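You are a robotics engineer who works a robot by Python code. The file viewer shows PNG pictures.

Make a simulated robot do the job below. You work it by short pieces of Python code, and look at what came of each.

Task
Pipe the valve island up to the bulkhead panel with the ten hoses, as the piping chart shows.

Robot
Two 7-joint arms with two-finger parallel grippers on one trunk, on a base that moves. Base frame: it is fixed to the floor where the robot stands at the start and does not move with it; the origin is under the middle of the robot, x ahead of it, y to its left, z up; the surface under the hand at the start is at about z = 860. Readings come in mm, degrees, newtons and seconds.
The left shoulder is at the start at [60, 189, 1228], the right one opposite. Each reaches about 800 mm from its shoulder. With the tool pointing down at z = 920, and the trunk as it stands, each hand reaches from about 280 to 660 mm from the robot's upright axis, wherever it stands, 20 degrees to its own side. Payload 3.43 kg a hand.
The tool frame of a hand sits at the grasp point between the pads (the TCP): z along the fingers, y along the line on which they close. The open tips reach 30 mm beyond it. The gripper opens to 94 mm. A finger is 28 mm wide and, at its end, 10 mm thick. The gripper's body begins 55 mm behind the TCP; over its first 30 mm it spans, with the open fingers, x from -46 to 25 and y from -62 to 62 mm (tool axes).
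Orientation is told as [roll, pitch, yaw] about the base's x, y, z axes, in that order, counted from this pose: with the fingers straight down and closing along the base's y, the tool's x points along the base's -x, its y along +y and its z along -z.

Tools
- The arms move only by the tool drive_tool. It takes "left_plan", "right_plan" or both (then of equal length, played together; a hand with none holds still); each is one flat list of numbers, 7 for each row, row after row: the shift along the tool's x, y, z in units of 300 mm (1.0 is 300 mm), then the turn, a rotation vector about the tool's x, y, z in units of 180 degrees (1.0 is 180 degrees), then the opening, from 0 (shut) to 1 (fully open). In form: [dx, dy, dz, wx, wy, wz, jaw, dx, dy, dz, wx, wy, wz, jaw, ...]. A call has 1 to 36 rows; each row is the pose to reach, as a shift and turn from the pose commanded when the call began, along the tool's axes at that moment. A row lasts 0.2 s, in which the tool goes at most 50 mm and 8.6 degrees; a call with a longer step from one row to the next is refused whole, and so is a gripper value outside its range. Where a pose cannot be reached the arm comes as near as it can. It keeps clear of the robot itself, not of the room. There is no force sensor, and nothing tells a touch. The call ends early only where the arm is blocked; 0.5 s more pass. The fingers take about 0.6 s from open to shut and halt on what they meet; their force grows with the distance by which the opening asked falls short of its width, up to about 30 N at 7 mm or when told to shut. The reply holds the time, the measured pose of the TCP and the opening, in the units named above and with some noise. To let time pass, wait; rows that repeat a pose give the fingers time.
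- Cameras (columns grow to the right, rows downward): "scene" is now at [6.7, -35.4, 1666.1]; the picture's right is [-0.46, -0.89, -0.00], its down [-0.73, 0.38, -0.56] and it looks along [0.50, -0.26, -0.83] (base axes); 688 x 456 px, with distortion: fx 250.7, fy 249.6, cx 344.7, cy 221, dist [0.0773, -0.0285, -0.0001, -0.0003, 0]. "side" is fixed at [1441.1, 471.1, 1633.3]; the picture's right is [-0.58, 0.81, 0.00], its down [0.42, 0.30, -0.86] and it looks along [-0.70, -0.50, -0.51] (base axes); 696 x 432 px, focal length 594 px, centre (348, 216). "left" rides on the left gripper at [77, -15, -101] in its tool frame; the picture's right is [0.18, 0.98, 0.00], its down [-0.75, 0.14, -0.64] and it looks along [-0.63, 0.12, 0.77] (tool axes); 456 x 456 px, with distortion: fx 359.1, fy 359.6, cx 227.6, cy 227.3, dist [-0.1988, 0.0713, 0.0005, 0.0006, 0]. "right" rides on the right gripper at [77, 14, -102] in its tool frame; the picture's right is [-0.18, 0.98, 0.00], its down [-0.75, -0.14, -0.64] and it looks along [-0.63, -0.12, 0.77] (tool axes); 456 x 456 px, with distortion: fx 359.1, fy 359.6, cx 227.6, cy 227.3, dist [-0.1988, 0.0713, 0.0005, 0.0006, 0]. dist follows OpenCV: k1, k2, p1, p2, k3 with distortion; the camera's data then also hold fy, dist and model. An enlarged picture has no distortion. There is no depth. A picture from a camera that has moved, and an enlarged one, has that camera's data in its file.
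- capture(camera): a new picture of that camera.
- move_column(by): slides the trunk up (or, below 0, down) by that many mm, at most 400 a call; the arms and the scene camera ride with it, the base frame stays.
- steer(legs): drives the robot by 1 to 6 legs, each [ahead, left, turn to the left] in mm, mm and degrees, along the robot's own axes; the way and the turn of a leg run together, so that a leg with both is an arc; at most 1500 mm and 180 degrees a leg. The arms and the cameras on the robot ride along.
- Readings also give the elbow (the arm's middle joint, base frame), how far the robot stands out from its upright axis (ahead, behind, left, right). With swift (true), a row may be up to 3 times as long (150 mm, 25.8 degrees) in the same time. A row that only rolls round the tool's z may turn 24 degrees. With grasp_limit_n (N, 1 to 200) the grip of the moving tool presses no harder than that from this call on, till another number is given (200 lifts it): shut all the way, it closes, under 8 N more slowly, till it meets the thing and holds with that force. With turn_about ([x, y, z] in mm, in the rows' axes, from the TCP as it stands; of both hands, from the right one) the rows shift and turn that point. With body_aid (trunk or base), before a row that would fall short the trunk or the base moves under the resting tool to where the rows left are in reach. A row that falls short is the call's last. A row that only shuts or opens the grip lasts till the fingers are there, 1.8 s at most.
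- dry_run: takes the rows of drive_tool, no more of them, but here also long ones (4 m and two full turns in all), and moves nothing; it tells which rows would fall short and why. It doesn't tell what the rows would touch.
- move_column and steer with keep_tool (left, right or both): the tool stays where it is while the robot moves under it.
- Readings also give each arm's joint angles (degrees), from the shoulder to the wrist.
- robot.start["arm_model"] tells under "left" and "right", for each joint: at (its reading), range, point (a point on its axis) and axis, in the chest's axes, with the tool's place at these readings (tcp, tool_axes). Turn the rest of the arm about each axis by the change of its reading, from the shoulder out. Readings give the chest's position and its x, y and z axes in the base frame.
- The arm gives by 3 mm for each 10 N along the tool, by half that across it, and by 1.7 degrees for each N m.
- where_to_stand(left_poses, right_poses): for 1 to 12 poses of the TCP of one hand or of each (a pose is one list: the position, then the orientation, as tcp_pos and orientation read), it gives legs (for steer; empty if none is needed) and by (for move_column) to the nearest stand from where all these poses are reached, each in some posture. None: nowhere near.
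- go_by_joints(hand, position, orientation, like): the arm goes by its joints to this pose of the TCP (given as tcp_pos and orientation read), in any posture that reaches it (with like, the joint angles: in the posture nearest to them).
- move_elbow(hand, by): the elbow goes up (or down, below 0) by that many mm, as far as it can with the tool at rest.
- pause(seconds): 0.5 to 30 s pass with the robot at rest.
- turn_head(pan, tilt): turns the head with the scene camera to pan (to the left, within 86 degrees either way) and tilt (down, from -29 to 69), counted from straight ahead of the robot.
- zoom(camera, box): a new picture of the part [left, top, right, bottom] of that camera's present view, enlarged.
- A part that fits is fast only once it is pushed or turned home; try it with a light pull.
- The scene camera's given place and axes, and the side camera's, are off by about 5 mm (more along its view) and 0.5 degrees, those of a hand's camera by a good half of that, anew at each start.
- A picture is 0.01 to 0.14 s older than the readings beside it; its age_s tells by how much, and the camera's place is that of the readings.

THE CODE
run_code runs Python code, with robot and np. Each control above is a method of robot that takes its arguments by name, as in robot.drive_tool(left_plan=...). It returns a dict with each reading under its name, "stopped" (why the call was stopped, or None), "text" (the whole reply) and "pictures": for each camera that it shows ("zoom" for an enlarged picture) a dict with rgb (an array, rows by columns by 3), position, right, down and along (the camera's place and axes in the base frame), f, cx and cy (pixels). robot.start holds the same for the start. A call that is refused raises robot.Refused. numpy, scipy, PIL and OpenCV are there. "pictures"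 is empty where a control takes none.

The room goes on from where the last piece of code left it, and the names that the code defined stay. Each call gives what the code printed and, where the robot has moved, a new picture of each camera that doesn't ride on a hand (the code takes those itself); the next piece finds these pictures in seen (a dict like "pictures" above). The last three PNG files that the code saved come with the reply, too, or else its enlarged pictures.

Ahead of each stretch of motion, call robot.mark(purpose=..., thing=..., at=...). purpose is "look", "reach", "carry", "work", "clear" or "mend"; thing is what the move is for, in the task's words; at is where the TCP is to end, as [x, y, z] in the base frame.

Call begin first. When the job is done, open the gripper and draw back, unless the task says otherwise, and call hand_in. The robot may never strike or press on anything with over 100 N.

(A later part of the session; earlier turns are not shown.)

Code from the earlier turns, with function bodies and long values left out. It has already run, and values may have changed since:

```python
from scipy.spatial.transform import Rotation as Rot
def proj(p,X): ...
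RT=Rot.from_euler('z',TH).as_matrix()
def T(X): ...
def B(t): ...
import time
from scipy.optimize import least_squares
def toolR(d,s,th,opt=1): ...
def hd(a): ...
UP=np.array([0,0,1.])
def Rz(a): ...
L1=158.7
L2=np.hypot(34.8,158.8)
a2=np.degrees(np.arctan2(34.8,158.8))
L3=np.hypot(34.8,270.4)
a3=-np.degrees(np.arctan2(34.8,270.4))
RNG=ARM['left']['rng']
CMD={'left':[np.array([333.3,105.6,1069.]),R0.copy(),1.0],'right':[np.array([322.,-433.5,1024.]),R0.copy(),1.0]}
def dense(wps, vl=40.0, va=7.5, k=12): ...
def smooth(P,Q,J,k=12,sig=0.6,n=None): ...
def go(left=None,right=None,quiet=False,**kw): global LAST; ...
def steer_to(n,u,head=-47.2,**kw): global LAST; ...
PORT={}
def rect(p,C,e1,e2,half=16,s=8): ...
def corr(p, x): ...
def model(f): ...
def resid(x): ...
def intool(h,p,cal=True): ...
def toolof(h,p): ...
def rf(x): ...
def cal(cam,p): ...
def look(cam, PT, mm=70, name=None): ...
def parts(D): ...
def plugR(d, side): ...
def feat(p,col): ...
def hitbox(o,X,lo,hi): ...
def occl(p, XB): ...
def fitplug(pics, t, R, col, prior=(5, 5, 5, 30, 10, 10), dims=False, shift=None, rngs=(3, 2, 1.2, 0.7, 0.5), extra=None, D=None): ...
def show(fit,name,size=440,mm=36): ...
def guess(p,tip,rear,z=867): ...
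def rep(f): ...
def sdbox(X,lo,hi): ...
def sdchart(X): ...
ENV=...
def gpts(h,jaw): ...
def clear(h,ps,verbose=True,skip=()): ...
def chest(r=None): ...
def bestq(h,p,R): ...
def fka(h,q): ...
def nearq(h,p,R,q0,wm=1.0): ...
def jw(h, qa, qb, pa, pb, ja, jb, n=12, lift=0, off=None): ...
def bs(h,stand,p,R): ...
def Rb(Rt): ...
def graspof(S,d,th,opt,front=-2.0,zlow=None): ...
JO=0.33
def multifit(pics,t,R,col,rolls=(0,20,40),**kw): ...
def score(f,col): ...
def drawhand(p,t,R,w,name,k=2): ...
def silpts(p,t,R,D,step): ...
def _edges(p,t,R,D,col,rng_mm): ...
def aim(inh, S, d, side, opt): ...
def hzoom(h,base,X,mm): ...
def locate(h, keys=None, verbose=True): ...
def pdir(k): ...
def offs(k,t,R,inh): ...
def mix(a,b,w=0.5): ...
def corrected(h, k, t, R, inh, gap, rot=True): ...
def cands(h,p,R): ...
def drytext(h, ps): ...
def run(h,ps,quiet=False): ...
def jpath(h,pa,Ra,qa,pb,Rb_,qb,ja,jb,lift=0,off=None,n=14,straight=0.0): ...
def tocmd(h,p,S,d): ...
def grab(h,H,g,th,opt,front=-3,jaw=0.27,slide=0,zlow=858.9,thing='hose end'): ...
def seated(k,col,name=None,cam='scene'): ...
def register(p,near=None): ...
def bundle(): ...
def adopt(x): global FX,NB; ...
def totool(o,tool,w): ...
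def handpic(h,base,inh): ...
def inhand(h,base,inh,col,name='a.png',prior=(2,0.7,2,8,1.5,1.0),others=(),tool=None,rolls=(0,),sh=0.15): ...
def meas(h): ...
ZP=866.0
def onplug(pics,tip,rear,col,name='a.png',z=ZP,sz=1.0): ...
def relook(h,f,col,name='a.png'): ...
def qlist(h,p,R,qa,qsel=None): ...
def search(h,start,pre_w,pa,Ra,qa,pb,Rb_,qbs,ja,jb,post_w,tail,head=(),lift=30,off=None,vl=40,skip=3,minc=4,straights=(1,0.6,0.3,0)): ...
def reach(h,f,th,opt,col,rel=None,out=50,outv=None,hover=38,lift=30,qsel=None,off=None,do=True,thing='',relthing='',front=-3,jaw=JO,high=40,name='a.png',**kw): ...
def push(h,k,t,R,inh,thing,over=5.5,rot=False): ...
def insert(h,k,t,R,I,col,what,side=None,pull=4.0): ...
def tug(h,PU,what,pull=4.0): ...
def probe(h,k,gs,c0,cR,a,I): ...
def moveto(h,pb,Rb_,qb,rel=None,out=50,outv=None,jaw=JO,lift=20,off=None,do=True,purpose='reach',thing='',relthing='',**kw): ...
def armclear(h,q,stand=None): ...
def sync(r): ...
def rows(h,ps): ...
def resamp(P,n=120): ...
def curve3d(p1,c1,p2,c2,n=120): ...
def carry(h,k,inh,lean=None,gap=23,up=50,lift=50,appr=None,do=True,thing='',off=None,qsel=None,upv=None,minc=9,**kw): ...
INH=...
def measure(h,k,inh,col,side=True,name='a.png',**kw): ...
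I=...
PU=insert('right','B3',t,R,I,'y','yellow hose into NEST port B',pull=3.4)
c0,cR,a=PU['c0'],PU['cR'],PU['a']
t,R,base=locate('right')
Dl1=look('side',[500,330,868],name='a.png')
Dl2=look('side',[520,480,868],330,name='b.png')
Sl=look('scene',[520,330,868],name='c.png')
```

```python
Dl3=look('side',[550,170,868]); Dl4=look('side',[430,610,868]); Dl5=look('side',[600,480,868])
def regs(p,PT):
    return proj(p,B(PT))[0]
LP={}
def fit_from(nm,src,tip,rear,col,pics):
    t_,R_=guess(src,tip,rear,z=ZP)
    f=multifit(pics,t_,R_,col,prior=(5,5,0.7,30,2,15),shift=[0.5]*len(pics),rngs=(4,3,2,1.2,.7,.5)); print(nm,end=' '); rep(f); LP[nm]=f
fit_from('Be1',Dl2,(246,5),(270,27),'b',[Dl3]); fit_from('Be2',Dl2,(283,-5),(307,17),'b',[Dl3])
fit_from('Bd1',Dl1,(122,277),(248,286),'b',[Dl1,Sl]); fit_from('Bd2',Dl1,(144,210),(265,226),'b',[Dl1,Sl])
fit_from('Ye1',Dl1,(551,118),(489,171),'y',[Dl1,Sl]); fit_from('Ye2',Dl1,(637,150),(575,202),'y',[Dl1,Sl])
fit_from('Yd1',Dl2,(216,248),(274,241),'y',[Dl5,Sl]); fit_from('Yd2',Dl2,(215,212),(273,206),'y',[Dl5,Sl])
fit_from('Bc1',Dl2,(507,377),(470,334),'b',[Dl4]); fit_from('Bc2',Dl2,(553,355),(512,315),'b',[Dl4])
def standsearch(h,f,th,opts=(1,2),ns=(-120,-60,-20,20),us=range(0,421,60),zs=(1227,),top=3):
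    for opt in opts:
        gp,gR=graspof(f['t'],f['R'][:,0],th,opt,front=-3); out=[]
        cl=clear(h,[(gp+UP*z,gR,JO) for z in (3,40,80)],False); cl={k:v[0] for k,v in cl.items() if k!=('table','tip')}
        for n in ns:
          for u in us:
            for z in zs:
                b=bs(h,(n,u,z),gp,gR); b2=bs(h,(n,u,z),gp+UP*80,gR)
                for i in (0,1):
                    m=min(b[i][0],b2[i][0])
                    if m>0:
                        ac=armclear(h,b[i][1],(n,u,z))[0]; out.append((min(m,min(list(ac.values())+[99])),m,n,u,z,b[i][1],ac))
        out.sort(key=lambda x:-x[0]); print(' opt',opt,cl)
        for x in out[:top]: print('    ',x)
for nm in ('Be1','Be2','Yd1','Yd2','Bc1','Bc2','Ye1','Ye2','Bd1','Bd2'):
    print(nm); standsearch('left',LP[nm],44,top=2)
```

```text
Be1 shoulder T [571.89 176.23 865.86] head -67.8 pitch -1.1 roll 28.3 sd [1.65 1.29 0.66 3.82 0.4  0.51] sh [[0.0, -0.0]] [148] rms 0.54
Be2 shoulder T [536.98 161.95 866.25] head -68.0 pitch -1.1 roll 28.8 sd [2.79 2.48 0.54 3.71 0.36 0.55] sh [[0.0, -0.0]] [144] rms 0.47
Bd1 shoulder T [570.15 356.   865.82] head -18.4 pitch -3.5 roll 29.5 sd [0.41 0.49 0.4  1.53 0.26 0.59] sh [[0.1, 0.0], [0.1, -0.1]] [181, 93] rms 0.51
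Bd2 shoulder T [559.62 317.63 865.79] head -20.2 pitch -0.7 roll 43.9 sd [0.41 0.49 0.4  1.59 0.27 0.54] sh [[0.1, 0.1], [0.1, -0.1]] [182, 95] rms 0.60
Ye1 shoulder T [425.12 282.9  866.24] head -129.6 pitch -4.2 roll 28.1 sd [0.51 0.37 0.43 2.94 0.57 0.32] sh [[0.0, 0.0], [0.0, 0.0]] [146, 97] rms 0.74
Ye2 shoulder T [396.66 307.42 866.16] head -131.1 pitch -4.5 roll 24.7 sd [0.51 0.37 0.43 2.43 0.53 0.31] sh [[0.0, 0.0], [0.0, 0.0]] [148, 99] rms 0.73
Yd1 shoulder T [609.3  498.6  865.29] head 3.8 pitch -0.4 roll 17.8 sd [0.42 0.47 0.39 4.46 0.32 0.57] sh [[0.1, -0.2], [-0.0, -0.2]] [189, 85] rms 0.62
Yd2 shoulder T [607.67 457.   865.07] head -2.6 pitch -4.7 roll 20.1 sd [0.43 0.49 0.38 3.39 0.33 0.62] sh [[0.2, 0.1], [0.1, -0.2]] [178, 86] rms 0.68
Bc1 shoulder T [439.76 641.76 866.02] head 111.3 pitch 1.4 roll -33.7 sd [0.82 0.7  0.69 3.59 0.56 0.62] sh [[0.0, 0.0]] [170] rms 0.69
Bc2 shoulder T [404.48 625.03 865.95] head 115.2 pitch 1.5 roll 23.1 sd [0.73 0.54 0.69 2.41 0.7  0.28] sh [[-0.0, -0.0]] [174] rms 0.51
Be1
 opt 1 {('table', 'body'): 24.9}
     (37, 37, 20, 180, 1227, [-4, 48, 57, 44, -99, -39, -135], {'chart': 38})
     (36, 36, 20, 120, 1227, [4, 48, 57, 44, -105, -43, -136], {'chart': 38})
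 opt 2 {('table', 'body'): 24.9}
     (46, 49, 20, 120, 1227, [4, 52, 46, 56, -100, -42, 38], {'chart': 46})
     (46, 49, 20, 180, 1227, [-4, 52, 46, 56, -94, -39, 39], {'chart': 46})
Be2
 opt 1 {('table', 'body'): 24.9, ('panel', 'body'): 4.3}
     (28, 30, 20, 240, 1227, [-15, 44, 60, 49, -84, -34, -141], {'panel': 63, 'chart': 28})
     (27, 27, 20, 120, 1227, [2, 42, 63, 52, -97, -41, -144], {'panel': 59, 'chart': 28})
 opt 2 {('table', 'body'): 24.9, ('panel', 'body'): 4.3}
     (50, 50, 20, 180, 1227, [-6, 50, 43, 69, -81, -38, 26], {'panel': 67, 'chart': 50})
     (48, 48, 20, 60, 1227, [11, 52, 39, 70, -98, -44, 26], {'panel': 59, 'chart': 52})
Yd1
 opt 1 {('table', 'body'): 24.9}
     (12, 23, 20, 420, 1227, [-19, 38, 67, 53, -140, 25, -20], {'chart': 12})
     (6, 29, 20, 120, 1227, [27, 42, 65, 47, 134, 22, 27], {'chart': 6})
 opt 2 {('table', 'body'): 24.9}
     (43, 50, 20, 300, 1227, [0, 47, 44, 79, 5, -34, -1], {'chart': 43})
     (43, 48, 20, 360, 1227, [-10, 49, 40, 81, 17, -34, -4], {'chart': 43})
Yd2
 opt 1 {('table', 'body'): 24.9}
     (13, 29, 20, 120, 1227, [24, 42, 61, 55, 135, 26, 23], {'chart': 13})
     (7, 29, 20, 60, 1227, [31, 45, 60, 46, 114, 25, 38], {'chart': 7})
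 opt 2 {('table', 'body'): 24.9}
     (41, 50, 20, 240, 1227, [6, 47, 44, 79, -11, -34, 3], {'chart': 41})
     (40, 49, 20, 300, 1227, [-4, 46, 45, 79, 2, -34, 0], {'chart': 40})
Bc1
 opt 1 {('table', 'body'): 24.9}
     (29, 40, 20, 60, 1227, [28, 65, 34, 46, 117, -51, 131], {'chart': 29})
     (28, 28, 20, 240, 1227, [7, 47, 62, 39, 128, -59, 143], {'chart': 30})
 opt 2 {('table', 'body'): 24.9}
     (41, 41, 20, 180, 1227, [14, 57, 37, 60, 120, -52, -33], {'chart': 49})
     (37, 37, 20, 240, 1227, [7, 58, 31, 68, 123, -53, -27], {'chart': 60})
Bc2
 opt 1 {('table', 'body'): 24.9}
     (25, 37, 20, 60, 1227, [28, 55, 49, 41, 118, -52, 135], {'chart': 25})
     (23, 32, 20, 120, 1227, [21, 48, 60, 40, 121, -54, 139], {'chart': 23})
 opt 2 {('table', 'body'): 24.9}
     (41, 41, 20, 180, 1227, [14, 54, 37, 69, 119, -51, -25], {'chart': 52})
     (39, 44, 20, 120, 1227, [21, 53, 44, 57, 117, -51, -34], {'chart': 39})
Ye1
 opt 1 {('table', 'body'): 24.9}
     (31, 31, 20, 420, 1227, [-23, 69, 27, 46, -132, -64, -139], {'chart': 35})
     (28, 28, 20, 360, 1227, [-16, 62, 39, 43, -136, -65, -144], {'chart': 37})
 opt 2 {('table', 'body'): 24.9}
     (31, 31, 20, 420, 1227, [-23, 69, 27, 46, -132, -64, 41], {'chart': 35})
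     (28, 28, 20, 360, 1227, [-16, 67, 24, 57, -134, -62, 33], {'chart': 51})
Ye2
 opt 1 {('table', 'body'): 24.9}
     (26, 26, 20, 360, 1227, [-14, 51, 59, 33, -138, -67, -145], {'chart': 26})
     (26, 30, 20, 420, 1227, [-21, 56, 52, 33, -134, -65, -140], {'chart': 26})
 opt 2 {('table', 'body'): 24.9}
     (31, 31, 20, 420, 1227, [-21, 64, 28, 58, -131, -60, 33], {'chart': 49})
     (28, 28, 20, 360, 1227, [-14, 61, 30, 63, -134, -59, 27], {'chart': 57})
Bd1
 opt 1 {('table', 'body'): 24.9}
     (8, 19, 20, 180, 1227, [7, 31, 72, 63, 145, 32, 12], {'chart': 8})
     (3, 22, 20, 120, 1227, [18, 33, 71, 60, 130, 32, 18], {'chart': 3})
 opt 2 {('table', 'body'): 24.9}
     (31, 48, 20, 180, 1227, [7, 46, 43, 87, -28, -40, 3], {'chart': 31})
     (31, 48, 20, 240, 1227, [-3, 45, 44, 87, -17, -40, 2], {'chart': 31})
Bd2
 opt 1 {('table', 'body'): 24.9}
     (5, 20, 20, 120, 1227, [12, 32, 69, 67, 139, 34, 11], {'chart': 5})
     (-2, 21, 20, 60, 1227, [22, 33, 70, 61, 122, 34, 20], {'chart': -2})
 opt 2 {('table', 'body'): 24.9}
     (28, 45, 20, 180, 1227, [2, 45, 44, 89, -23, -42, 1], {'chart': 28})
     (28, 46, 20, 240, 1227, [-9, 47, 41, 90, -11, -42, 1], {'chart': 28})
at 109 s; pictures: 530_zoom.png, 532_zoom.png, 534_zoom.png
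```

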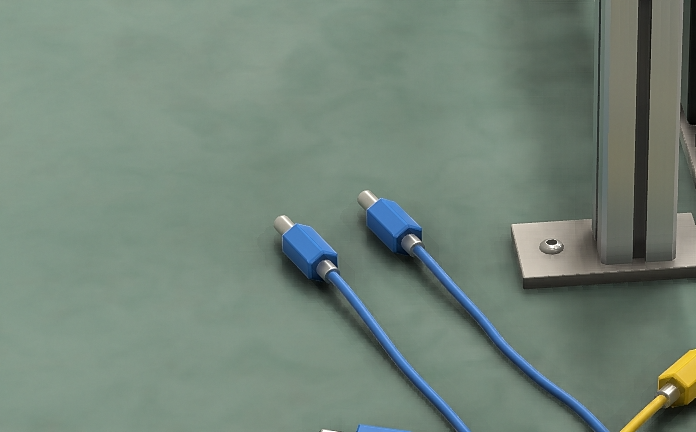

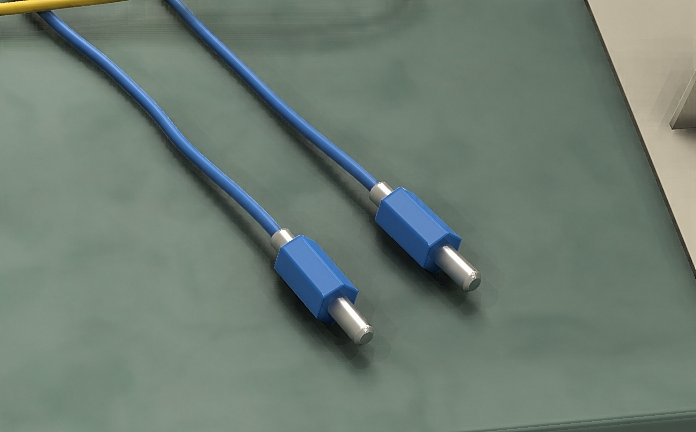

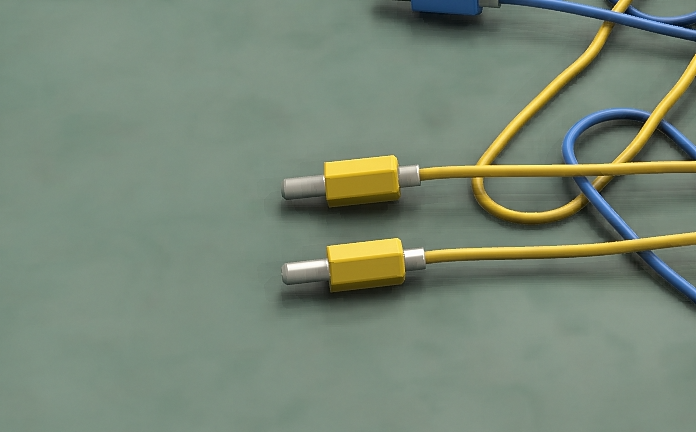

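```python
def standof(h,sn,su,head,z):
    s=1 if h=='left' else -1; o=Rz(head)@np.array([58.7,189*s,0]); return (sn-o[0],su-o[1],z,head)
def armpts(h,q,stand):
    s=1 if h=='left' else -1; A=Rz(s*q[0]); a=np.radians([q[1],q[1]+q[2]+a2,q[1]+q[2]+q[3]+a3]); Ls=np.array([L1,L2,L3])
    J=np.array([58.7,189*s,0])+np.cumsum(np.stack([Ls*np.sin(a),0*a,Ls*np.cos(a)],1),0)@A.T
    X=np.vstack([J[0]+(J[1]-J[0])*t for t in np.linspace(0,1,5)]+[J[1]+(J[2]-J[1])*t for t in np.linspace(0,1,12)])
    return X@Rz(stand[3]).T+np.array(stand[:3])
def armc(h,q,stand):
    X=armpts(h,q,stand); return round(float(min((ENV[k](X)-52).min() for k in ('chart','panel'))))
def curstand():
    c,Rc=chest(); t=T(c); return (t[0],t[1],t[2],np.degrees(np.arctan2(Rc[1,0],Rc[0,0]))+47.2)
jobs=[]
for nm in ('Be1','Yd1','Yd2','Bc1','Ye2','Bd1'):
    gp,gR=graspof(LP[nm]['t'],LP[nm]['R'][:,0],44,2,front=-3); jobs.append((nm,gp,gR))
vjobs=[]
for k in ('A0','B0','B1','A2'):
    vR=Rb(toolR(-UP,hd(180),44,2)); vjobs.append((k,B(PORT[k])+UP*12-30*vR[:,2],vR))
out=[]
for sn in (20,50,80):
  for su in (340,380,420,460):
    for z in (1227,1280):
        stand=standof('left',sn,su,-55,z); row=[]
        for nm,p,R in jobs+vjobs:
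            m,q=bs('left',stand,p,R)[1]; row.append((m,armc('left',q,stand)))
        out.append((min(min(r) for r in row),sn,su,z,row))
out.sort(key=lambda x:-x[0])
for x in out[:8]: print(x)
stand=standof('left',*out[0][1:3],-55,out[0][3]); print(stand)
for nm,p,R in jobs+vjobs: print(nm,bs('left',stand,p,R),bs('left',stand,p,R@np.diag([-1,-1,1]))[1])
```

```text
(16, 50, 460, 1227, [(45, 24), (51, 25), (49, 21), (34, 42), (20, 46), (52, 16), (18, 83), (17, 106), (25, 140), (36, 143)])
(16, 80, 460, 1227, [(50, 44), (50, 43), (48, 43), (37, 59), (23, 75), (51, 31), (17, 80), (16, 107), (24, 141), (35, 140)])
(14, 50, 460, 1280, [(39, 31), (51, 31), (50, 29), (34, 37), (21, 55), (51, 22), (14, 80), (14, 103), (22, 144), (35, 141)])
(12, 80, 460, 1280, [(45, 51), (51, 48), (49, 47), (39, 66), (23, 75), (51, 39), (14, 84), (12, 110), (22, 138), (33, 141)])
(11, 50, 420, 1227, [(47, 29), (49, 26), (51, 23), (37, 39), (18, 54), (49, 17), (11, 82), (11, 106), (19, 146), (29, 150)])
(11, 80, 340, 1227, [(50, 53), (50, 29), (50, 31), (45, 44), (11, 69), (49, 30), (16, 81), (19, 108), (12, 141), (14, 161)])
(11, 80, 340, 1280, [(47, 53), (51, 35), (51, 37), (42, 44), (11, 79), (49, 38), (20, 79), (25, 108), (15, 141), (11, 163)])
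(11, 80, 380, 1227, [(48, 47), (49, 38), (48, 36), (43, 49), (15, 76), (50, 28), (11, 80), (15, 106), (11, 140), (20, 156)])
(np.float64(-138.48867318442586), np.float64(399.6782785294161), 1227, -55)
Be1 [(21, [40, 67, 22, 61, 90, 34, -134]), (45, [40, 62, 37, 47, -96, -34, 53])] (45, [40, 62, 37, 47, -96, -34, -127])
Yd1 [(-7, [59, 37, 103, -4, 90, 0, -90]), (51, [59, 49, 44, 71, 0, -28, 0])] (-5, [59, 36, 100, 2, -4, -2, -176])
Yd2 [(0, [56, 33, 93, 18, 163, 8, -166]), (49, [56, 48, 46, 71, -5, -28, 2])] (2, [56, 33, 90, 23, -13, -10, -169])
Bc1 [(0, [57, 71, 10, 76, -53, 56, 152]), (34, [57, 61, 31, 59, 129, -58, -32])] (30, [57, 54, 55, 35, 133, -63, 142])
Ye2 [(-7, [53, 72, 9, 73, 38, 63, -157]), (20, [53, 66, 22, 64, -143, -64, 24])] (19, [53, 58, 44, 44, -145, -69, -152])
Bd1 [(6, [47, 29, 86, 39, 157, 19, -166]), (52, [47, 47, 43, 80, -13, -34, 3])] (6, [47, 29, 86, 39, -23, -19, -166])
A0 [(11, [-17, 23, 71, 68, -90, 43, -25]), (18, [-17, 20, 76, 63, 92, -43, 152])] (50, [-17, 39, 41, 92, 80, -44, -11])
B0 [(10, [-23, 28, 60, 80, -90, 45, -17]), (17, [-23, 19, 76, 66, 96, -45, 155])] (50, [-23, 39, 41, 94, 84, -45, -8])
B1 [(9, [-25, 58, 10, 103, -90, 45, -14]), (25, [-25, 30, 66, 60, 103, -47, 147])] (50, [-25, 42, 41, 81, 96, -45, -22])
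A2 [(10, [-21, 61, 12, 85, -82, 45, -31]), (36, [-21, 43, 54, 51, 108, -47, 135])] (50, [-21, 47, 41, 63, 104, -46, -39])
at 109 s; pictures: none, as the robot has not moved
```

```python
def RzV(a):
    a=np.radians(a); c,s=np.cos(a),np.sin(a); M=np.zeros((len(a),3,3)); M[:,0,0]=c;M[:,0,1]=-s;M[:,1,0]=s;M[:,1,1]=c;M[:,2,2]=1; return M
def RyV(a):
    a=np.radians(a); c,s=np.cos(a),np.sin(a); M=np.zeros((len(a),3,3)); M[:,0,0]=c;M[:,0,2]=s;M[:,2,0]=-s;M[:,2,2]=c;M[:,1,1]=1; return M
def fkV(h,Q):
    s=1 if h=='left' else -1; A=RzV(s*Q[:,0]); ph=Q[:,1]+Q[:,2]+Q[:,3]; a=np.radians(np.stack([Q[:,1],Q[:,1]+Q[:,2]+a2,ph+a3],1)); Ls=np.array([L1,L2,L3])
    J=np.cumsum(np.stack([Ls*np.sin(a),0*a,Ls*np.cos(a)],2),1); J=np.einsum('nij,nkj->nki',A,J)+np.array([58.7,189*s,0])
    R=A@RyV(ph)@RzV(-s*Q[:,4])@RyV(Q[:,5])@RzV(-s*Q[:,6]); return J[:,2]+205*R[:,:,2],R,J
def sdchest(X):
    a=sdbox(X,(-150,-255,-205),(125,255,-90)); b=sdbox(X,(-150,-110,-205),(150,110,-90)); d=np.minimum(a,b)
    for s in (1,-1):
        q=np.stack([np.hypot(X[:,0]-58.7,X[:,1]-189*s)-75,np.abs(X[:,2]+20)-90],1); d=np.minimum(d,np.linalg.norm(np.maximum(q,0),axis=1)+np.minimum(q.max(1),0))
    return d
ZONES=[((245,-140,850),(424,70,995))]
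def optpath(h,qa,qb,stand=None,jaw=0.3,plug=None,mg=28,zones=None,N=30,init=None,floor=None,verbose=True):
    stand=stand or curstand(); Rs=Rz(stand[3]); cs=np.array(stand[:3]); qa=np.array(qa,float); qb=np.array(qb,float)
    G=gpts(h,jaw); G=G[(G[:,4]>0)|(G[:,2]==30)]
    if plug is not None: G=np.vstack([G,np.r_[plug[0]+14*plug[1][:,0],3,0],np.r_[plug[0]-32*plug[1][:,0],3,0]])
    t=np.linspace(0,1,N+1); Bs=np.stack([np.sin(np.pi*k*t) for k in (1,2,3)],1); Q0=qa+(qb-qa)*t[:,None]; zones=ZONES if zones is None else zones
    def geo(Q):
        p,R,J=fkV(h,Q); Xc=np.einsum('nij,kj->nki',R,G[:,:3])+p[:,None]; X=(Xc@Rs.T+cs).reshape(-1,3); n=len(Q); D={}
        for k,fn in ENV.items(): D[k]=(fn(X).reshape(n,-1)-G[:,3]).min(1)
        for i,z in enumerate(zones): D['zone%d'%i]=(sdbox(X,*z).reshape(n,-1)-G[:,3]).min(1)+mg-5
        if floor: D['floor']=(X[:,2].reshape(n,-1)-G[:,3]).min(1)-floor+mg
        D['chest']=(sdchest(Xc.reshape(-1,3)).reshape(n,-1)-G[:,3]).min(1)
        F=J[:,1,None]+(J[:,2]-J[:,1])[:,None]*np.linspace(0,1,7)[None,:,None]; FT=(F@Rs.T+cs).reshape(-1,3)
        D['arm']=np.minimum(ENV['chart'](FT),ENV['panel'](FT)).reshape(n,-1).min(1)-52-8
        return p,R,D
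    _,_,De=geo(Q0[[0,-1]])
    lim={k:np.minimum(mg,np.minimum(v[0]-1+t*160,v[1]-1+(1-t)*160)) for k,v in De.items()}
    m0=np.minimum(Q0[[0,-1]]-RNG[:,0],RNG[:,1]-Q0[[0,-1]]); ml=np.minimum(16,np.minimum(m0[0]+t[:,None]*40,m0[1]+(1-t[:,None])*40))
    def rs(x):
        Q=Q0+Bs@x.reshape(3,7); p,R,D=geo(Q); dR=np.linalg.norm((R[1:]-R[:-1]).reshape(N,9),axis=1)*40.5
        r=[(np.diff(Q,axis=0)*[1,.6,.6,.6,.5,.7,.4]).ravel()*0.5,np.diff(p,axis=0).ravel()*0.17,dR*0.7]
        r+=[np.maximum(0,lim[k]-D[k])*1.0 for k in D]
        r.append(np.maximum(0,ml-np.minimum(Q-RNG[:,0],RNG[:,1]-Q)).ravel()*1.5)
        return np.concatenate(r)
    bestS=None
    for x0 in ([init] if init is not None else [np.zeros(21),np.r_[0,-25,-10,0,0,0,0,np.zeros(14)]]):
        s=least_squares(rs,x0,max_nfev=60,diff_step=None,x_scale=10.)
        if bestS is None or s.cost<bestS.cost: bestS=s
    Q=Q0+Bs@bestS.x.reshape(3,7); p,R,D=geo(Q)
    if verbose: print('  cost %.0f'%bestS.cost,{k:(round(float(v.min())),int(v.argmin())) for k,v in D.items() if v.min()<mg-3},'limits',np.minimum(Q-RNG[:,0],RNG[:,1]-Q).min().round())
    return Q,(p@Rs.T+cs),Rs@R
def towps(Q,P,Rr,pa,Ra,pb,Rb_,ja,jb):
    N=len(P)-1; P=B(P); Rr=RT@Rr; out=[]; ea=Rot.from_matrix(Ra@Rr[0].T).as_rotvec(); eb=Rot.from_matrix(Rb_@Rr[-1].T).as_rotvec()
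    for i in range(1,N+1):
        t=i/N; out.append((P[i]+(pa-P[0])*(1-t)+(pb-P[-1])*t,Rot.from_rotvec(ea*(1-t)+eb*t).as_matrix()@Rr[i],ja+(jb-ja)*t))
    return out
SL=standof('left',70,370,-45,1250); print(SL)
for nm,p,R in jobs+vjobs:
    b=bs('left',SL,p,R); print(nm,b,[armc('left',x[1],SL) for x in b])
t0=time.time()
gp,gR=jobs[0][1:]; vp,vR=vjobs[0][1:]
qa=bs('left',SL,gp+UP*60,gR)[1][1]; qb=bs('left',SL,vp+UP*60,vR)[0][1]
Q,P,Rr=optpath('left',qa,qb,SL,0,plug=INH); print(time.time()-t0); print(np.c_[Q,P][::3].round())
```

```text
(np.float64(-105.15034969990782), np.float64(277.86398641139283), 1250, -45)
Be1 [(16, [41, 62, 34, 60, 89, 39, -144]), (50, [41, 60, 41, 53, -94, -39, 39])] [54, 46]
Yd1 [(13, [63, 41, 79, 32, 147, 18, -158]), (51, [63, 54, 42, 70, -19, -31, 7])] [-3, 33]
Yd2 [(14, [60, 39, 79, 36, 144, 20, -158]), (49, [60, 54, 41, 74, -23, -33, 7])] [3, 34]
Bc1 [(4, [59, 73, 11, 73, -63, 51, 151]), (42, [59, 62, 39, 51, 121, -54, -35])] [63, 41]
Ye2 [(-7, [54, 74, 10, 74, 30, 62, -164]), (14, [54, 74, 10, 74, -150, -62, 16])] [68, 68]
Bd1 [(10, [52, 32, 85, 43, 139, 27, -161]), (49, [52, 52, 40, 84, -27, -40, 3])] [-9, 31]
A0 [(10, [-25, 13, 85, 78, -106, 45, -5]), (14, [-25, 63, 6, 131, 55, -55, -157])] [80, 80]
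B0 [(9, [-34, 13, 85, 80, -99, 46, -3]), (16, [-34, 55, 22, 124, 62, -53, -155])] [105, 103]
B1 [(9, [-36, 19, 81, 71, -89, 45, -14]), (8, [-36, 16, 85, 67, 93, -45, 163])] [137, 142]
A2 [(10, [-31, 33, 61, 71, -90, 44, -20]), (18, [-31, 26, 77, 57, 96, -45, 152])] [168, 160]
  cost 376 {} limits 12.0
6.714953899383545
[[  41.   49.   40.   63.  -96.  -39.   42.  560.  207.  953.]
 [  38.   41.   35.   72. -100.  -33.   38.  572.  201. 1010.]
 [  35.   32.   31.   81. -103.  -26.   33.  566.  192. 1064.]
 [  29.   23.   28.   92. -106.  -16.   28.  540.  179. 1107.]
 [  22.   14.   27.  103. -107.   -6.   21.  498.  164. 1139.]
 [  13.    6.   26.  113. -104.    5.   13.  448.  151. 1159.]
 [   3.    1.   26.  120. -100.   15.    4.  402.  142. 1166.]
 [  -6.   -2.   31.  121.  -96.   24.   -4.  365.  135. 1155.]
 [ -14.   -2.   42.  116.  -94.   32.  -10.  339.  128. 1122.]
 [ -20.   -1.   59.  105.  -96.   38.  -13.  319.  128. 1066.]
 [ -25.   -0.   81.   90. -100.   43.  -14.  297.  148.  993.]]
at 109 s; pictures: none, as the robot has not moved
```

```python
SL=standof('left',70,370,-45,1277)
for nm,p,R in jobs+vjobs:
    b=bs('left',SL,p,R); print(nm,b,[armc('left',x[1],SL) for x in b])
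qL=np.array([66,8,28,96,-60,-25,15.]); pLh,RLh=fka('left',qL); c_,Rc_=chest()
pc=Rc_.T@(pLh-c_); print('left now',T(pLh),'after',Rz(-45)@pc+np.array(SL[:3]),Rz(-45)@Rc_.T@RLh[:,2])
qR=np.array([12,20,45,95,30,-35,0.]); pRh,RRh=fka('right',qR); pc=Rc_.T@(pRh-c_); print('right now',T(pRh),'after',Rz(-45)@pc+np.array(SL[:3]))
psR=moveto('right',pRh,RRh,qR,rel=(c0,cR),outv=[0,0,20],do=False,minc=10)
psL=moveto('left',pLh,RLh,qL,do=False,lift=0,minc=10)
```

```text
Be1 [(16, [41, 67, 35, 54, 89, 39, -144]), (45, [41, 65, 41, 48, -94, -39, 39])] [53, 47]
Yd1 [(13, [63, 48, 79, 26, 147, 18, -158]), (51, [63, 58, 44, 64, -19, -31, 7])] [-4, 33]
Yd2 [(14, [60, 46, 79, 29, 144, 20, -158]), (52, [60, 58, 43, 67, -23, -33, 7])] [3, 36]
Bc1 [(4, [59, 77, 13, 68, -63, 51, 151]), (42, [59, 67, 39, 46, 121, -54, -35])] [62, 41]
Ye2 [(-7, [54, 78, 12, 68, 30, 62, -164]), (14, [54, 78, 12, 68, -150, -62, 16])] [68, 68]
Bd1 [(9, [52, 39, 86, 35, 139, 27, -161]), (51, [52, 56, 44, 77, -27, -40, 3])] [-9, 28]
A0 [(9, [-25, 20, 86, 72, -108, 45, -3]), (14, [-25, 62, 18, 120, 55, -55, -157])] [80, 80]
B0 [(9, [-34, 20, 86, 75, -101, 46, 0]), (19, [-34, 61, 20, 121, 61, -54, -153])] [103, 106]
B1 [(9, [-36, 23, 85, 62, -89, 45, -14]), (7, [-36, 64, 11, 117, 70, -49, -164])] [142, 142]
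A2 [(10, [-31, 37, 66, 63, -90, 44, -20]), (17, [-31, 33, 76, 53, 94, -44, 155])] [164, 161]
left now [ 223.59  544.54 1249.97] after [ 596.23  491.63 1294.97] [ 0.89 -0.05 -0.45]
right now [ 403.14 -451.69 1051.54] after [  20.94 -341.27 1096.54]
 q [ 12.  20.  45.  95.  30. -35.   0.] 1 (row 4: the arm would meet the robot's body; short by 4.0 mm and 0.0 degrees; another posture o
 q [ 12.  20.  45.  95.  30. -35.   0.] 0.6 (row 4: the arm would meet the robot's body; short by 5.0 mm and 0.0 degrees; another posture o
 q [ 12.  20.  45.  95.  30. -35.   0.] 0.3 (row 4: the arm would meet the robot's body; short by 4.0 mm and 0.0 degrees; another posture o
 OK q [ 12.  20.  45.  95.  30. -35.   0.] 0 17 {}
[[251.0, -15.0, 944.0], [262.0, -47.0, 998.0], [340.0, -130.0, 1022.0], [391.0, -233.0, 1038.0], [411.0, -348.0, 1047.0], [404.0, -447.0, 1051.0]]
 OK q [ 66.   8.  28.  96. -60. -25.  15.] 1 14 {}
[[-2.0, 382.0, 1094.0], [52.0, 421.0, 1131.0], [111.0, 464.0, 1172.0], [171.0, 507.0, 1213.0], [221.0, 543.0, 1248.0]]
at 109 s; pictures: scene, side
```

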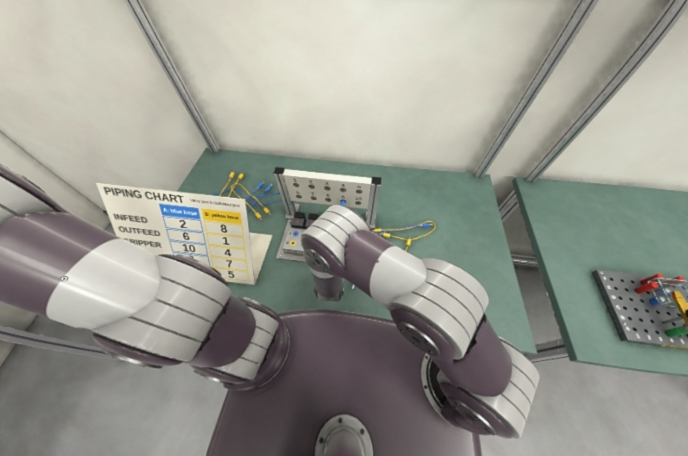

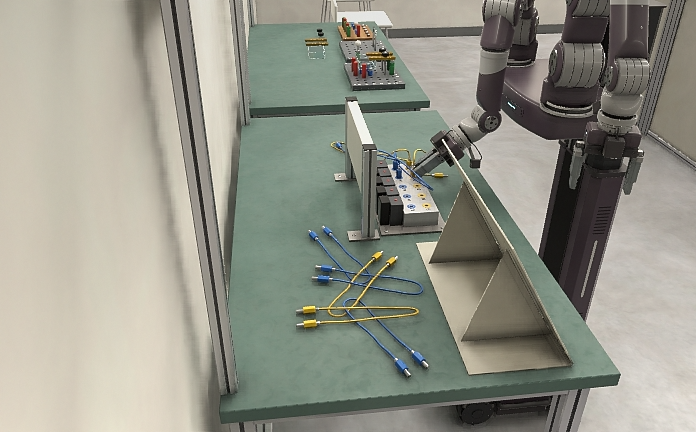

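```python
qL=np.array([50,6,36,106,-75,-28,22.]); pLh,RLh=fka('left',qL); pc=Rc_.T@(pLh-c_); print('left now',T(pLh),'after',Rz(-45)@pc+np.array(SL[:3]),Rz(-45)@Rc_.T@RLh[:,2])
qR=np.array([8,15,45,103,30,-35,0.]); pRh,RRh=fka('right',qR); print(T(pRh))
psR=moveto('right',pRh,RRh,qR,rel=(c0,cR),out=30,outv=[0,0,30],lift=35,do=False,minc=10,straights=(0.6,0.3,0))
psL=moveto('left',pLh,RLh,qL,do=False,lift=0,minc=10)
def stretch(ps,n,start):
    k=len(ps); P=[start]+ps; out=[]
    for i in range(1,n+1):
        x=i*k/n; j=min(int(np.floor(x)),k-1); f=x-j; a,b=P[j],P[j+1]
        out.append((a[0]+(b[0]-a[0])*f,a[1]@Rot.from_rotvec(f*Rot.from_matrix(a[1].T@b[1]).as_rotvec()).as_matrix(),a[2]+(b[2]-a[2])*f))
    return out
if psR and psL and pLh[2]>1130:
    robot.mark(purpose='clear',thing='yellow hose in NEST port B',at=pRh.tolist())
    go(right=[(c0,cR,0.),(c0,cR,0.27)],quiet=True); n=max(len(psR),len(psL))
    r=go(left=stretch(psL,n,tuple(CMD['left'])),right=stretch(psR,n,tuple(CMD['right'])))
    if not r['stopped']:
        print(look('scene',[300,-150,900],420,name='a.png')['position'])
```

```text
left now [ 290.13  362.45 1133.38] after [ 514.99  315.61 1178.38] [ 0.61 -0.4  -0.68]
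[ 377.19 -413.5  1055.33]
 OK q [  8.  15.  45. 103.  30. -35.   0.] 0.6 15 {}
[[254.0, -15.0, 944.0], [263.0, -65.0, 1008.0], [311.0, -161.0, 1044.0], [350.0, -271.0, 1060.0], [373.0, -385.0, 1058.0]]
 q [ 50.   6.  36. 106. -75. -28.  22.] 1 too close {('chart', 'tip'): (-16.1, 13), ('chart', 'body'): (-0.4, 15)}
 q [ 50.   6.  36. 106. -75. -28.  22.] 0.6 too close {('chart', 'tip'): (-15.7, 13), ('chart', 'body'): (-0.4, 15)}
 q [ 50.   6.  36. 106. -75. -28.  22.] 0.3 too close {('chart', 'tip'): (-15.5, 13), ('chart', 'body'): (-0.4, 15)}
 q [ 50.   6.  36. 106. -75. -28.  22.] 0 too close {('chart', 'tip'): (-15.2, 13), ('chart', 'body'): (-0.4, 15)}
at 109 s; pictures: scene, side
```

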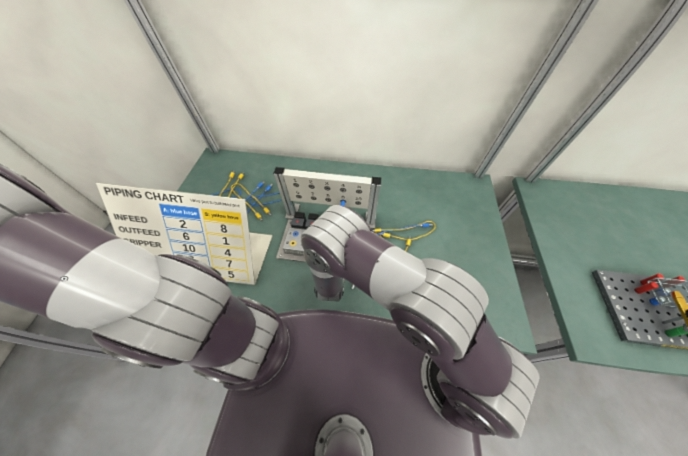

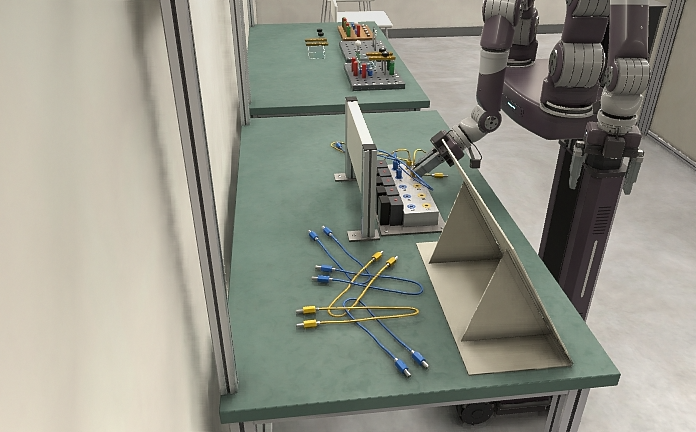

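```python
qL=np.array([60,3,35,104,-75,-28,22.]); pLh,RLh=fka('left',qL); pc=Rc_.T@(pLh-c_); print('left now',T(pLh),'after',Rz(-45)@pc+np.array(SL[:3]),Rz(-45)@Rc_.T@RLh[:,2])
psL=moveto('left',pLh,RLh,qL,do=False,lift=0,minc=20)
if psR and psL and pLh[2]>1140:
    robot.mark(purpose='clear',thing='yellow hose in NEST port B',at=pRh.tolist())
    go(right=[(c0,cR,0.),(c0,cR,0.27)],quiet=True); n=max(len(psR),len(psL))
    r=go(left=stretch(psL,n,tuple(CMD['left'])),right=stretch(psR,n,tuple(CMD['right'])))
    if not r['stopped']:
        look('scene',[300,-150,900],420,name='a.png')
```

```text
left now [ 246.95  436.92 1175.24] after [ 536.9   398.86 1220.24] [ 0.73 -0.27 -0.62]
 q [ 60.   3.  35. 104. -75. -28.  22.] 1 (row 10: joint 2 at its end (1 is at the shoulder); short by 19.0 mm and 6.0 degrees; another p
 OK q [ 60.   3.  35. 104. -75. -28.  22.] 0.6 15 {}
[[-4.0, 381.0, 1091.0], [38.0, 412.0, 1107.0], [97.0, 437.0, 1128.0], [164.0, 447.0, 1150.0], [231.0, 441.0, 1171.0]]
left T [ 246.19  436.44 1175.8 ] err(T) [-0.76 -0.48  0.56] rot [0.1  0.1  0.05] w 31.5 q [60.8, 1.2, 37.0, 103.2, -76.9, -28.2, 23.3] t 113.9
right T [ 375.5  -413.55 1056.  ] err(T) [-1.68 -0.05  0.67] rot [ 0.24  0.05 -0.07] w 29.8 q [8.2, 19.8, 36.2, 110.1, 27.4, -37.6, 3.0] t 113.9
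at 114 s; pictures: scene, side, a.png
```

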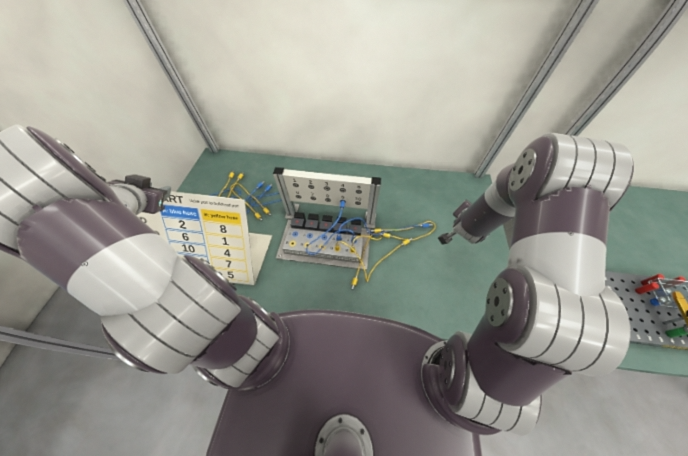

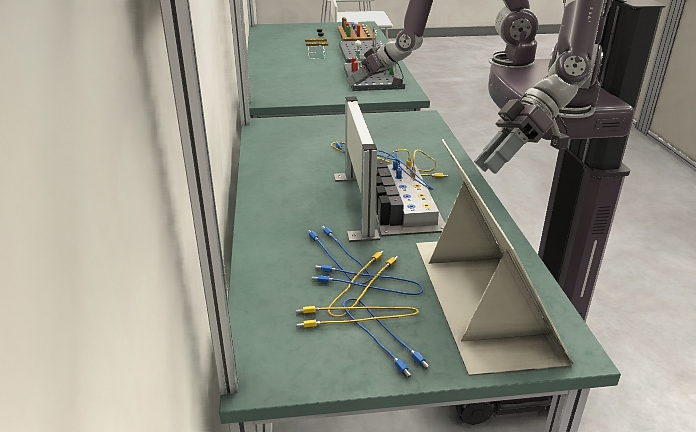

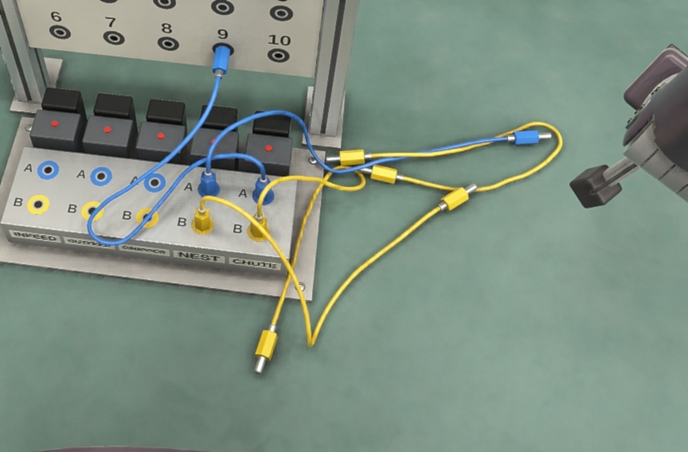

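```python
Sright=look('scene',[350,-200,868])
robot.mark(purpose='reach',thing='blue hose behind the panel, for INFEED A',at=B([537,399,1220]).tolist())
r=robot.move_column(by=50); LAST=r
steer_to(SL[0],SL[1],-47.2-45)
r=robot.turn_head(pan=35,tilt=56); LAST=r; sync(r); print(curstand(),T(meas('left')),r['left_joint angles'])
```

```text
chest T [-104.91  281.   1278.3 ] [133.1, 269.1, -92.1] None
(np.float64(-106.30105450010986), np.float64(280.3829271053512), np.float64(1278.3), np.float64(-45.01801333543142)) [ 533.49  403.04 1226.5 ] [60.8, 1.9, 35.0, 104.3, -77.5, -28.2, 24.0]
at 119 s; pictures: scene, side, 551_zoom.png
```

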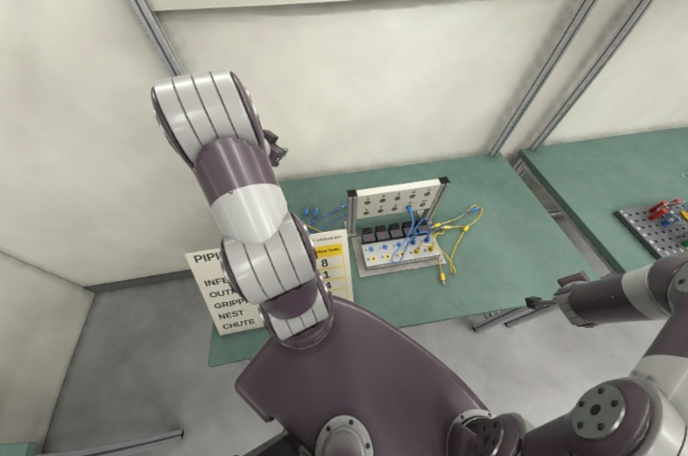

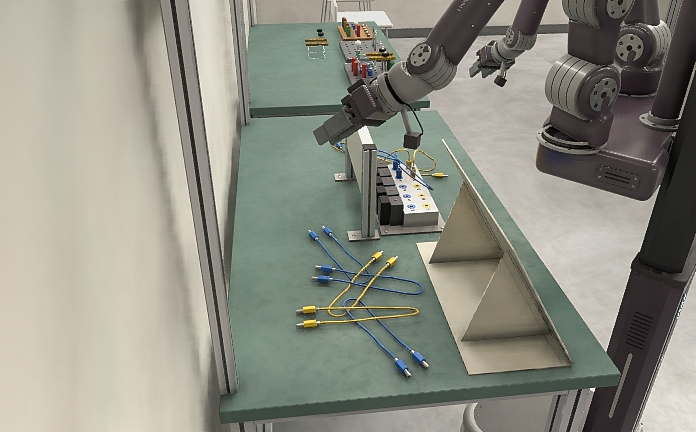

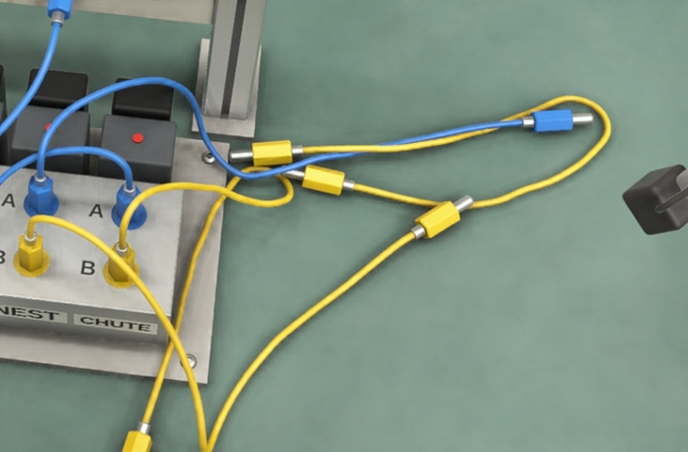

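```python
def qbranch(h,p,R,br):
    b=bestq(h,p,R); return np.array(b[0 if br>0 else 1][1],float)
def armcheck(h,Q,ps=None):
    st=curstand(); return min(armc(h,q,st) for q in Q)
def plan2(h,start,pre_w,pa,Ra,qa,pb,Rb_,qb,ja,jb,post_w,tail,head=(),vl=40,skip=0,minc=9,**kw):
    Q,P,Rr=optpath(h,qa,qb,jaw=max(ja,jb),**kw)
    w=list(pre_w)+towps(Q,P,Rr,pa,Ra,pb,Rb_,ja,jb)+list(post_w)
    ps=smooth(*dense([start]+w,vl=vl)); cl=clear(h,ps[skip:],False); d=drytext(h,list(head)+ps+list(tail))
    print(' qa',np.round(qa),'qb',np.round(qb),len(ps),cl,'\n ',d[:170]); print(np.array([T(p[0]) for p in ps[::3]]).round().tolist())
    ok=d.startswith('every') and min([v[0] for v in cl.values()]+[99])>=minc
    return ps,ok,Q
def reach2(h,f,th,opt,col,br=-1,rel=None,out=35,outv=(0,0,25),hover=36,do=True,thing='',relthing='',front=-3.2,jaw=JO,high=30,name='a.png',qsel=None,**kw):
    gp,gR=graspof(f['t'],f['R'][:,0],th,opt,front=front); pre=gp+UP*hover; pb=pre+UP*high
    if rel is not None:
        c0,cR=rel; head=[(c0,cR,0.),(c0,cR,0.27)]; pa=c0-cR[:,2]*out+B(outv); w=[(pa,cR,0.3)]; st_=head[-1]
    else: head=[]; pa,cR,_=CMD[h]; w=[]; st_=tuple(CMD[h])
    qa,m=nearq(h,pa,cR,LAST[h+'_joint angles'],wm=0.1); qb=qbranch(h,pb,gR,br) if qsel is None else nearq(h,pb,gR,qsel)[0]
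    ps,ok,Q=plan2(h,st_,w,pa,cR,qa,pb,gR,qb,(w[-1][2] if w else st_[2]),jaw,[(pre,gR,jaw,0.7)],[(gp,gR,jaw)],head,skip=3 if head else 0,**kw)
    if not(do and ok): return None
    if head:
        robot.mark(purpose='clear',thing=relthing,at=pa.tolist()); go(quiet=True,**{h:head})
    robot.mark(purpose='reach',thing=thing,at=gp.tolist()); r=run(h,ps); print('arm clearance',armc(h,r[h+'_joint angles'],curstand()))
    if r['stopped']: return None
    return relook(h,f,col,name)
res=reach2('left',LP['Be1'],45,2,'b',thing='blue hose for INFEED A, first end')
```

```text
cost 75 {} limits 22.0
 qa [ 61.   4.  32. 106. -76. -28.  22.] qb [ 41.  52.  44.  56. -95. -40.  41.] 11 {} 
  every row is in reach
[[535.0, 397.0, 1216.0], [550.0, 327.0, 1118.0], [559.0, 250.0, 1013.0], [559.0, 208.0, 931.0]]
left T [558.98 207.58 926.8 ] err(T) [-0.06 -0.16 -0.6 ] rot [-0.17  0.16 -0.12] w 31.5 q [41.3, 63.4, 28.3, 65.8, -88.7, -39.8, 32.8] t 121.9
arm clearance 72
shoulder T [572.25 176.26 864.4 ] head -67.0 pitch -0.5 roll 89.5 sd [1.15 0.46 0.26 1.3  0.26 0.38] sh [[-0.0, 0.0]] [144] rms 0.67
at 122 s; pictures: scene, side, a.png
```

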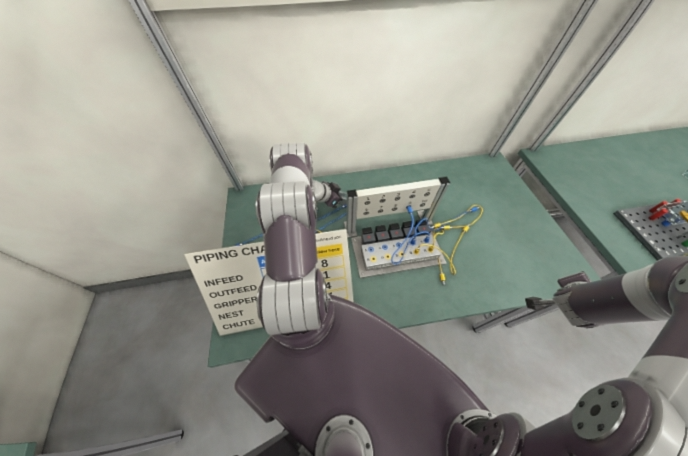

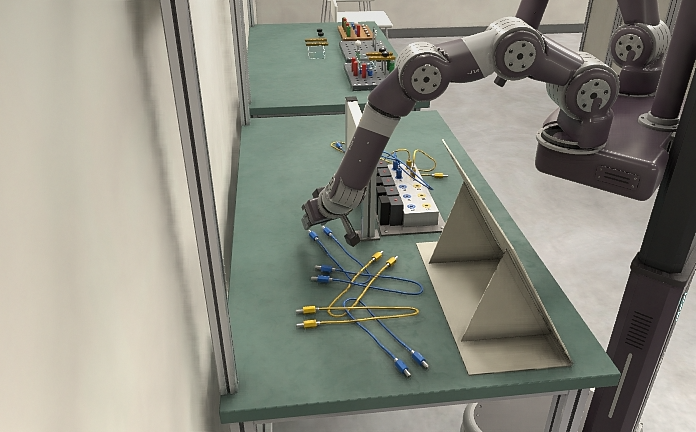

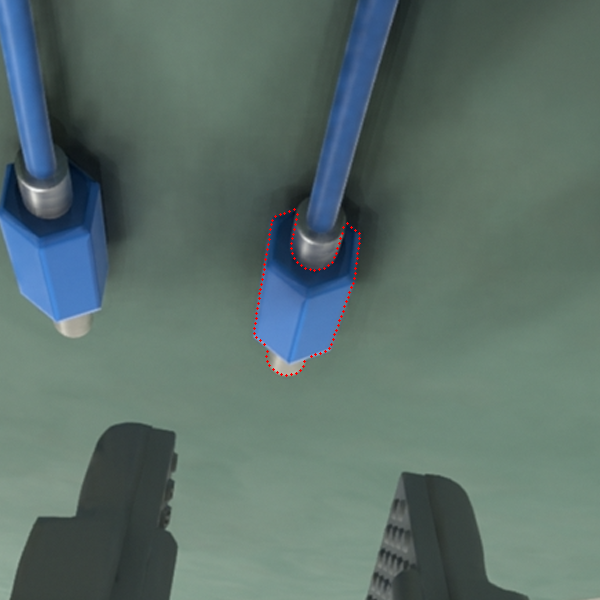

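```python
import inspect
_opt=optpath
def optpath(h,qa,qb,stand=None,jaw=0.3,plug=None,mg=28,zones=None,N=30,init=None,floor=None,verbose=True,pz=(),via=None):
    stand=stand or curstand(); Rs=Rz(stand[3]); cs=np.array(stand[:3]); qa=np.array(qa,float); qb=np.array(qb,float)
    G=gpts(h,jaw); G=G[(G[:,4]>0)|(G[:,2]==30)]
    if plug is not None: G=np.vstack([G,np.r_[plug[0]+14*plug[1][:,0],3,0],np.r_[plug[0]-32*plug[1][:,0],3,0]])
    t=np.linspace(0,1,N+1); Bs=np.stack([np.sin(np.pi*k*t) for k in (1,2,3)],1); Q0=qa+(qb-qa)*t[:,None]; zones=ZONES if zones is None else zones
    def geo(Q):
        p,R,J=fkV(h,Q); Xc=np.einsum('nij,kj->nki',R,G[:,:3])+p[:,None]; X3=Xc@Rs.T+cs; X=X3.reshape(-1,3); n=len(Q); D={}
        for k,fn in ENV.items(): D[k]=(fn(X).reshape(n,-1)-G[:,3]).min(1)
        for i,z in enumerate(zones): D['zone%d'%i]=(sdbox(X,*z).reshape(n,-1)-G[:,3]).min(1)+mg-5
        for i,z in enumerate(pz): D['pz%d'%i]=sdbox(X3[:,-1],*z)+mg-5
        if floor: D['floor']=(X[:,2].reshape(n,-1)-G[:,3]).min(1)-floor+mg
        D['chest']=(sdchest(Xc.reshape(-1,3)).reshape(n,-1)-G[:,3]).min(1)
        F=J[:,1,None]+(J[:,2]-J[:,1])[:,None]*np.linspace(0,1,7)[None,:,None]; FT=(F@Rs.T+cs).reshape(-1,3)
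        D['arm']=np.minimum(ENV['chart'](FT),ENV['panel'](FT)).reshape(n,-1).min(1)-52-8
        return p,R,D
    _,_,De=geo(Q0[[0,-1]])
    lim={k:np.minimum(mg,np.minimum(v[0]-1+t*160,v[1]-1+(1-t)*160)) for k,v in De.items()}
    m0=np.minimum(Q0[[0,-1]]-RNG[:,0],RNG[:,1]-Q0[[0,-1]]); ml=np.minimum(16,np.minimum(m0[0]+t[:,None]*40,m0[1]+(1-t[:,None])*40))
    def rs(x):
        Q=Q0+Bs@x.reshape(3,7); p,R,D=geo(Q); dR=np.linalg.norm((R[1:]-R[:-1]).reshape(N,9),axis=1)*40.5
        r=[(np.diff(Q,axis=0)*[1,.6,.6,.6,.5,.7,.4]).ravel()*0.5,np.diff(p,axis=0).ravel()*0.17,dR*0.7]
        r+=[np.maximum(0,lim[k]-D[k])*1.0 for k in D]
        r.append(np.maximum(0,ml-np.minimum(Q-RNG[:,0],RNG[:,1]-Q)).ravel()*1.5)
        for tv,pv,wv in (via or ()): r.append((p[int(round(tv*N))]@Rs.T+cs-np.array(pv))*np.array(wv))
        return np.concatenate(r)
    bestS=None
    for x0 in ([init] if init is not None else [np.zeros(21),np.r_[0,-25,-10,0,0,0,0,np.zeros(14)]]):
        s=least_squares(rs,x0,max_nfev=60,x_scale=10.)
        if bestS is None or s.cost<bestS.cost: bestS=s
    Q=Q0+Bs@bestS.x.reshape(3,7); p,R,D=geo(Q)
    if verbose: print('  cost %.0f'%bestS.cost,{k:(round(float(v.min())),int(v.argmin())) for k,v in D.items() if v.min()<mg-3},'limits',np.minimum(Q-RNG[:,0],RNG[:,1]-Q).min().round())
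    return Q,(p@Rs.T+cs),Rs@R
def sideof(k,lean): return (B(hd(180 if lean is None else lean)) if isinstance(k,str) else B([0,np.sin(np.radians(lean or 0)),np.cos(np.radians(lean or 0))]))
def carry2(h,k,inh,br,lean=None,gap=23,upv=(0,0,45),appr=None,do=True,thing='',qsel=None,**kw):
    a=pdir(k); tp,tR=aim(inh,B(PORT[k])-a*gap,a,sideof(k,lean),0); p0,Rc,_=CMD[h]
    pa=p0+B(upv); qa,m=nearq(h,pa,Rc,LAST[h+'_joint angles'],wm=0.1)
    pts=[tp-a*45] if appr is None else [tp+B(o) for o in appr]; pb=pts[0]; print('to',bestq(h,tp,tR))
    qb=qbranch(h,pb,tR,br) if qsel is None else nearq(h,pb,tR,qsel)[0]
    ps,ok,Q=plan2(h,tuple(CMD[h]),[(pa,Rc,0.)],pa,Rc,qa,pb,tR,qb,0.,0.,[(p,tR,0.,0.6) for p in pts[1:]]+[(tp,tR,0.,0.5)],[(tp+a*(gap+6),tR,0.)],vl=34,skip=2,plug=inh,**kw)
    if not(do and ok): return ps,ok,Q
    robot.mark(purpose='carry',thing=thing,at=tp.tolist()); r=run(h,ps); return not r['stopped']
H,g=res
INH=grab('left',H,g,45,2,jaw=0.27,front=-3.2,zlow=859.6,thing='blue hose for INFEED A, first end')
base=robot.capture(camera='left')['pictures']['left']; INH=inhand('left',base,INH,'b',rolls=(0,20,40),prior=(1,0.7,1,8,1.5,1.0))
PZL=[((410,-200,800),(480,255,2000))]
pl=carry2('left','A0',INH,+1,lean=168,pz=PZL,via=[(0.45,(430,270,1140),(0.1,0.2,0.03))],do=False)
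```

```text
5 every row is in reach
left T [557.23 207.02 892.3 ] err(T) [-1.29  0.73  1.8 ] rot [ 0.17 -0.16 -0.17] w 11.7 q [41.1, 69.9, 28.1, 60.7, -86.1, -39.1, 30.6] t 123.5
in hand [-7.34 -0.18 41.11] theta 45.5 yaw -0.6 tip [-17.16  -0.33  51.09] sd [0.81 0.31 0.3  2.68 0.63 0.62] [42] rms 0.59 []
to [(9, [-20, 12, 84, 86, -128, 46, 3]), (14, [-20, 61, 13, 132, 39, -63, -156])]
  cost 462 {'chart': (16, 30)} limits 12.0
 qa [ 41.  63.  26.  69. -87. -39.  32.] qb [ -20.    2.   80.   96. -125.   43.   -1.] 29 {('panel', 'body'): (22.5, 10), ('chart', 'body'): (11.8, 26), ('island', 'tip'): (25.0, 26)} 
  every row is in reach
[[559.0, 206.0, 900.0], [545.0, 240.0, 962.0], [510.0, 282.0, 1006.0], [451.0, 287.0, 1057.0], [392.0, 240.0, 1093.0], [374.0, 193.0, 1093.0], [366.0, 163.0, 1073.0], [343.0, 150.0, 1042.0], [304.0, 148.0, 1006.0], [299.0, 147.0, 965.0]]
at 124 s; pictures: scene, side, a.png
```

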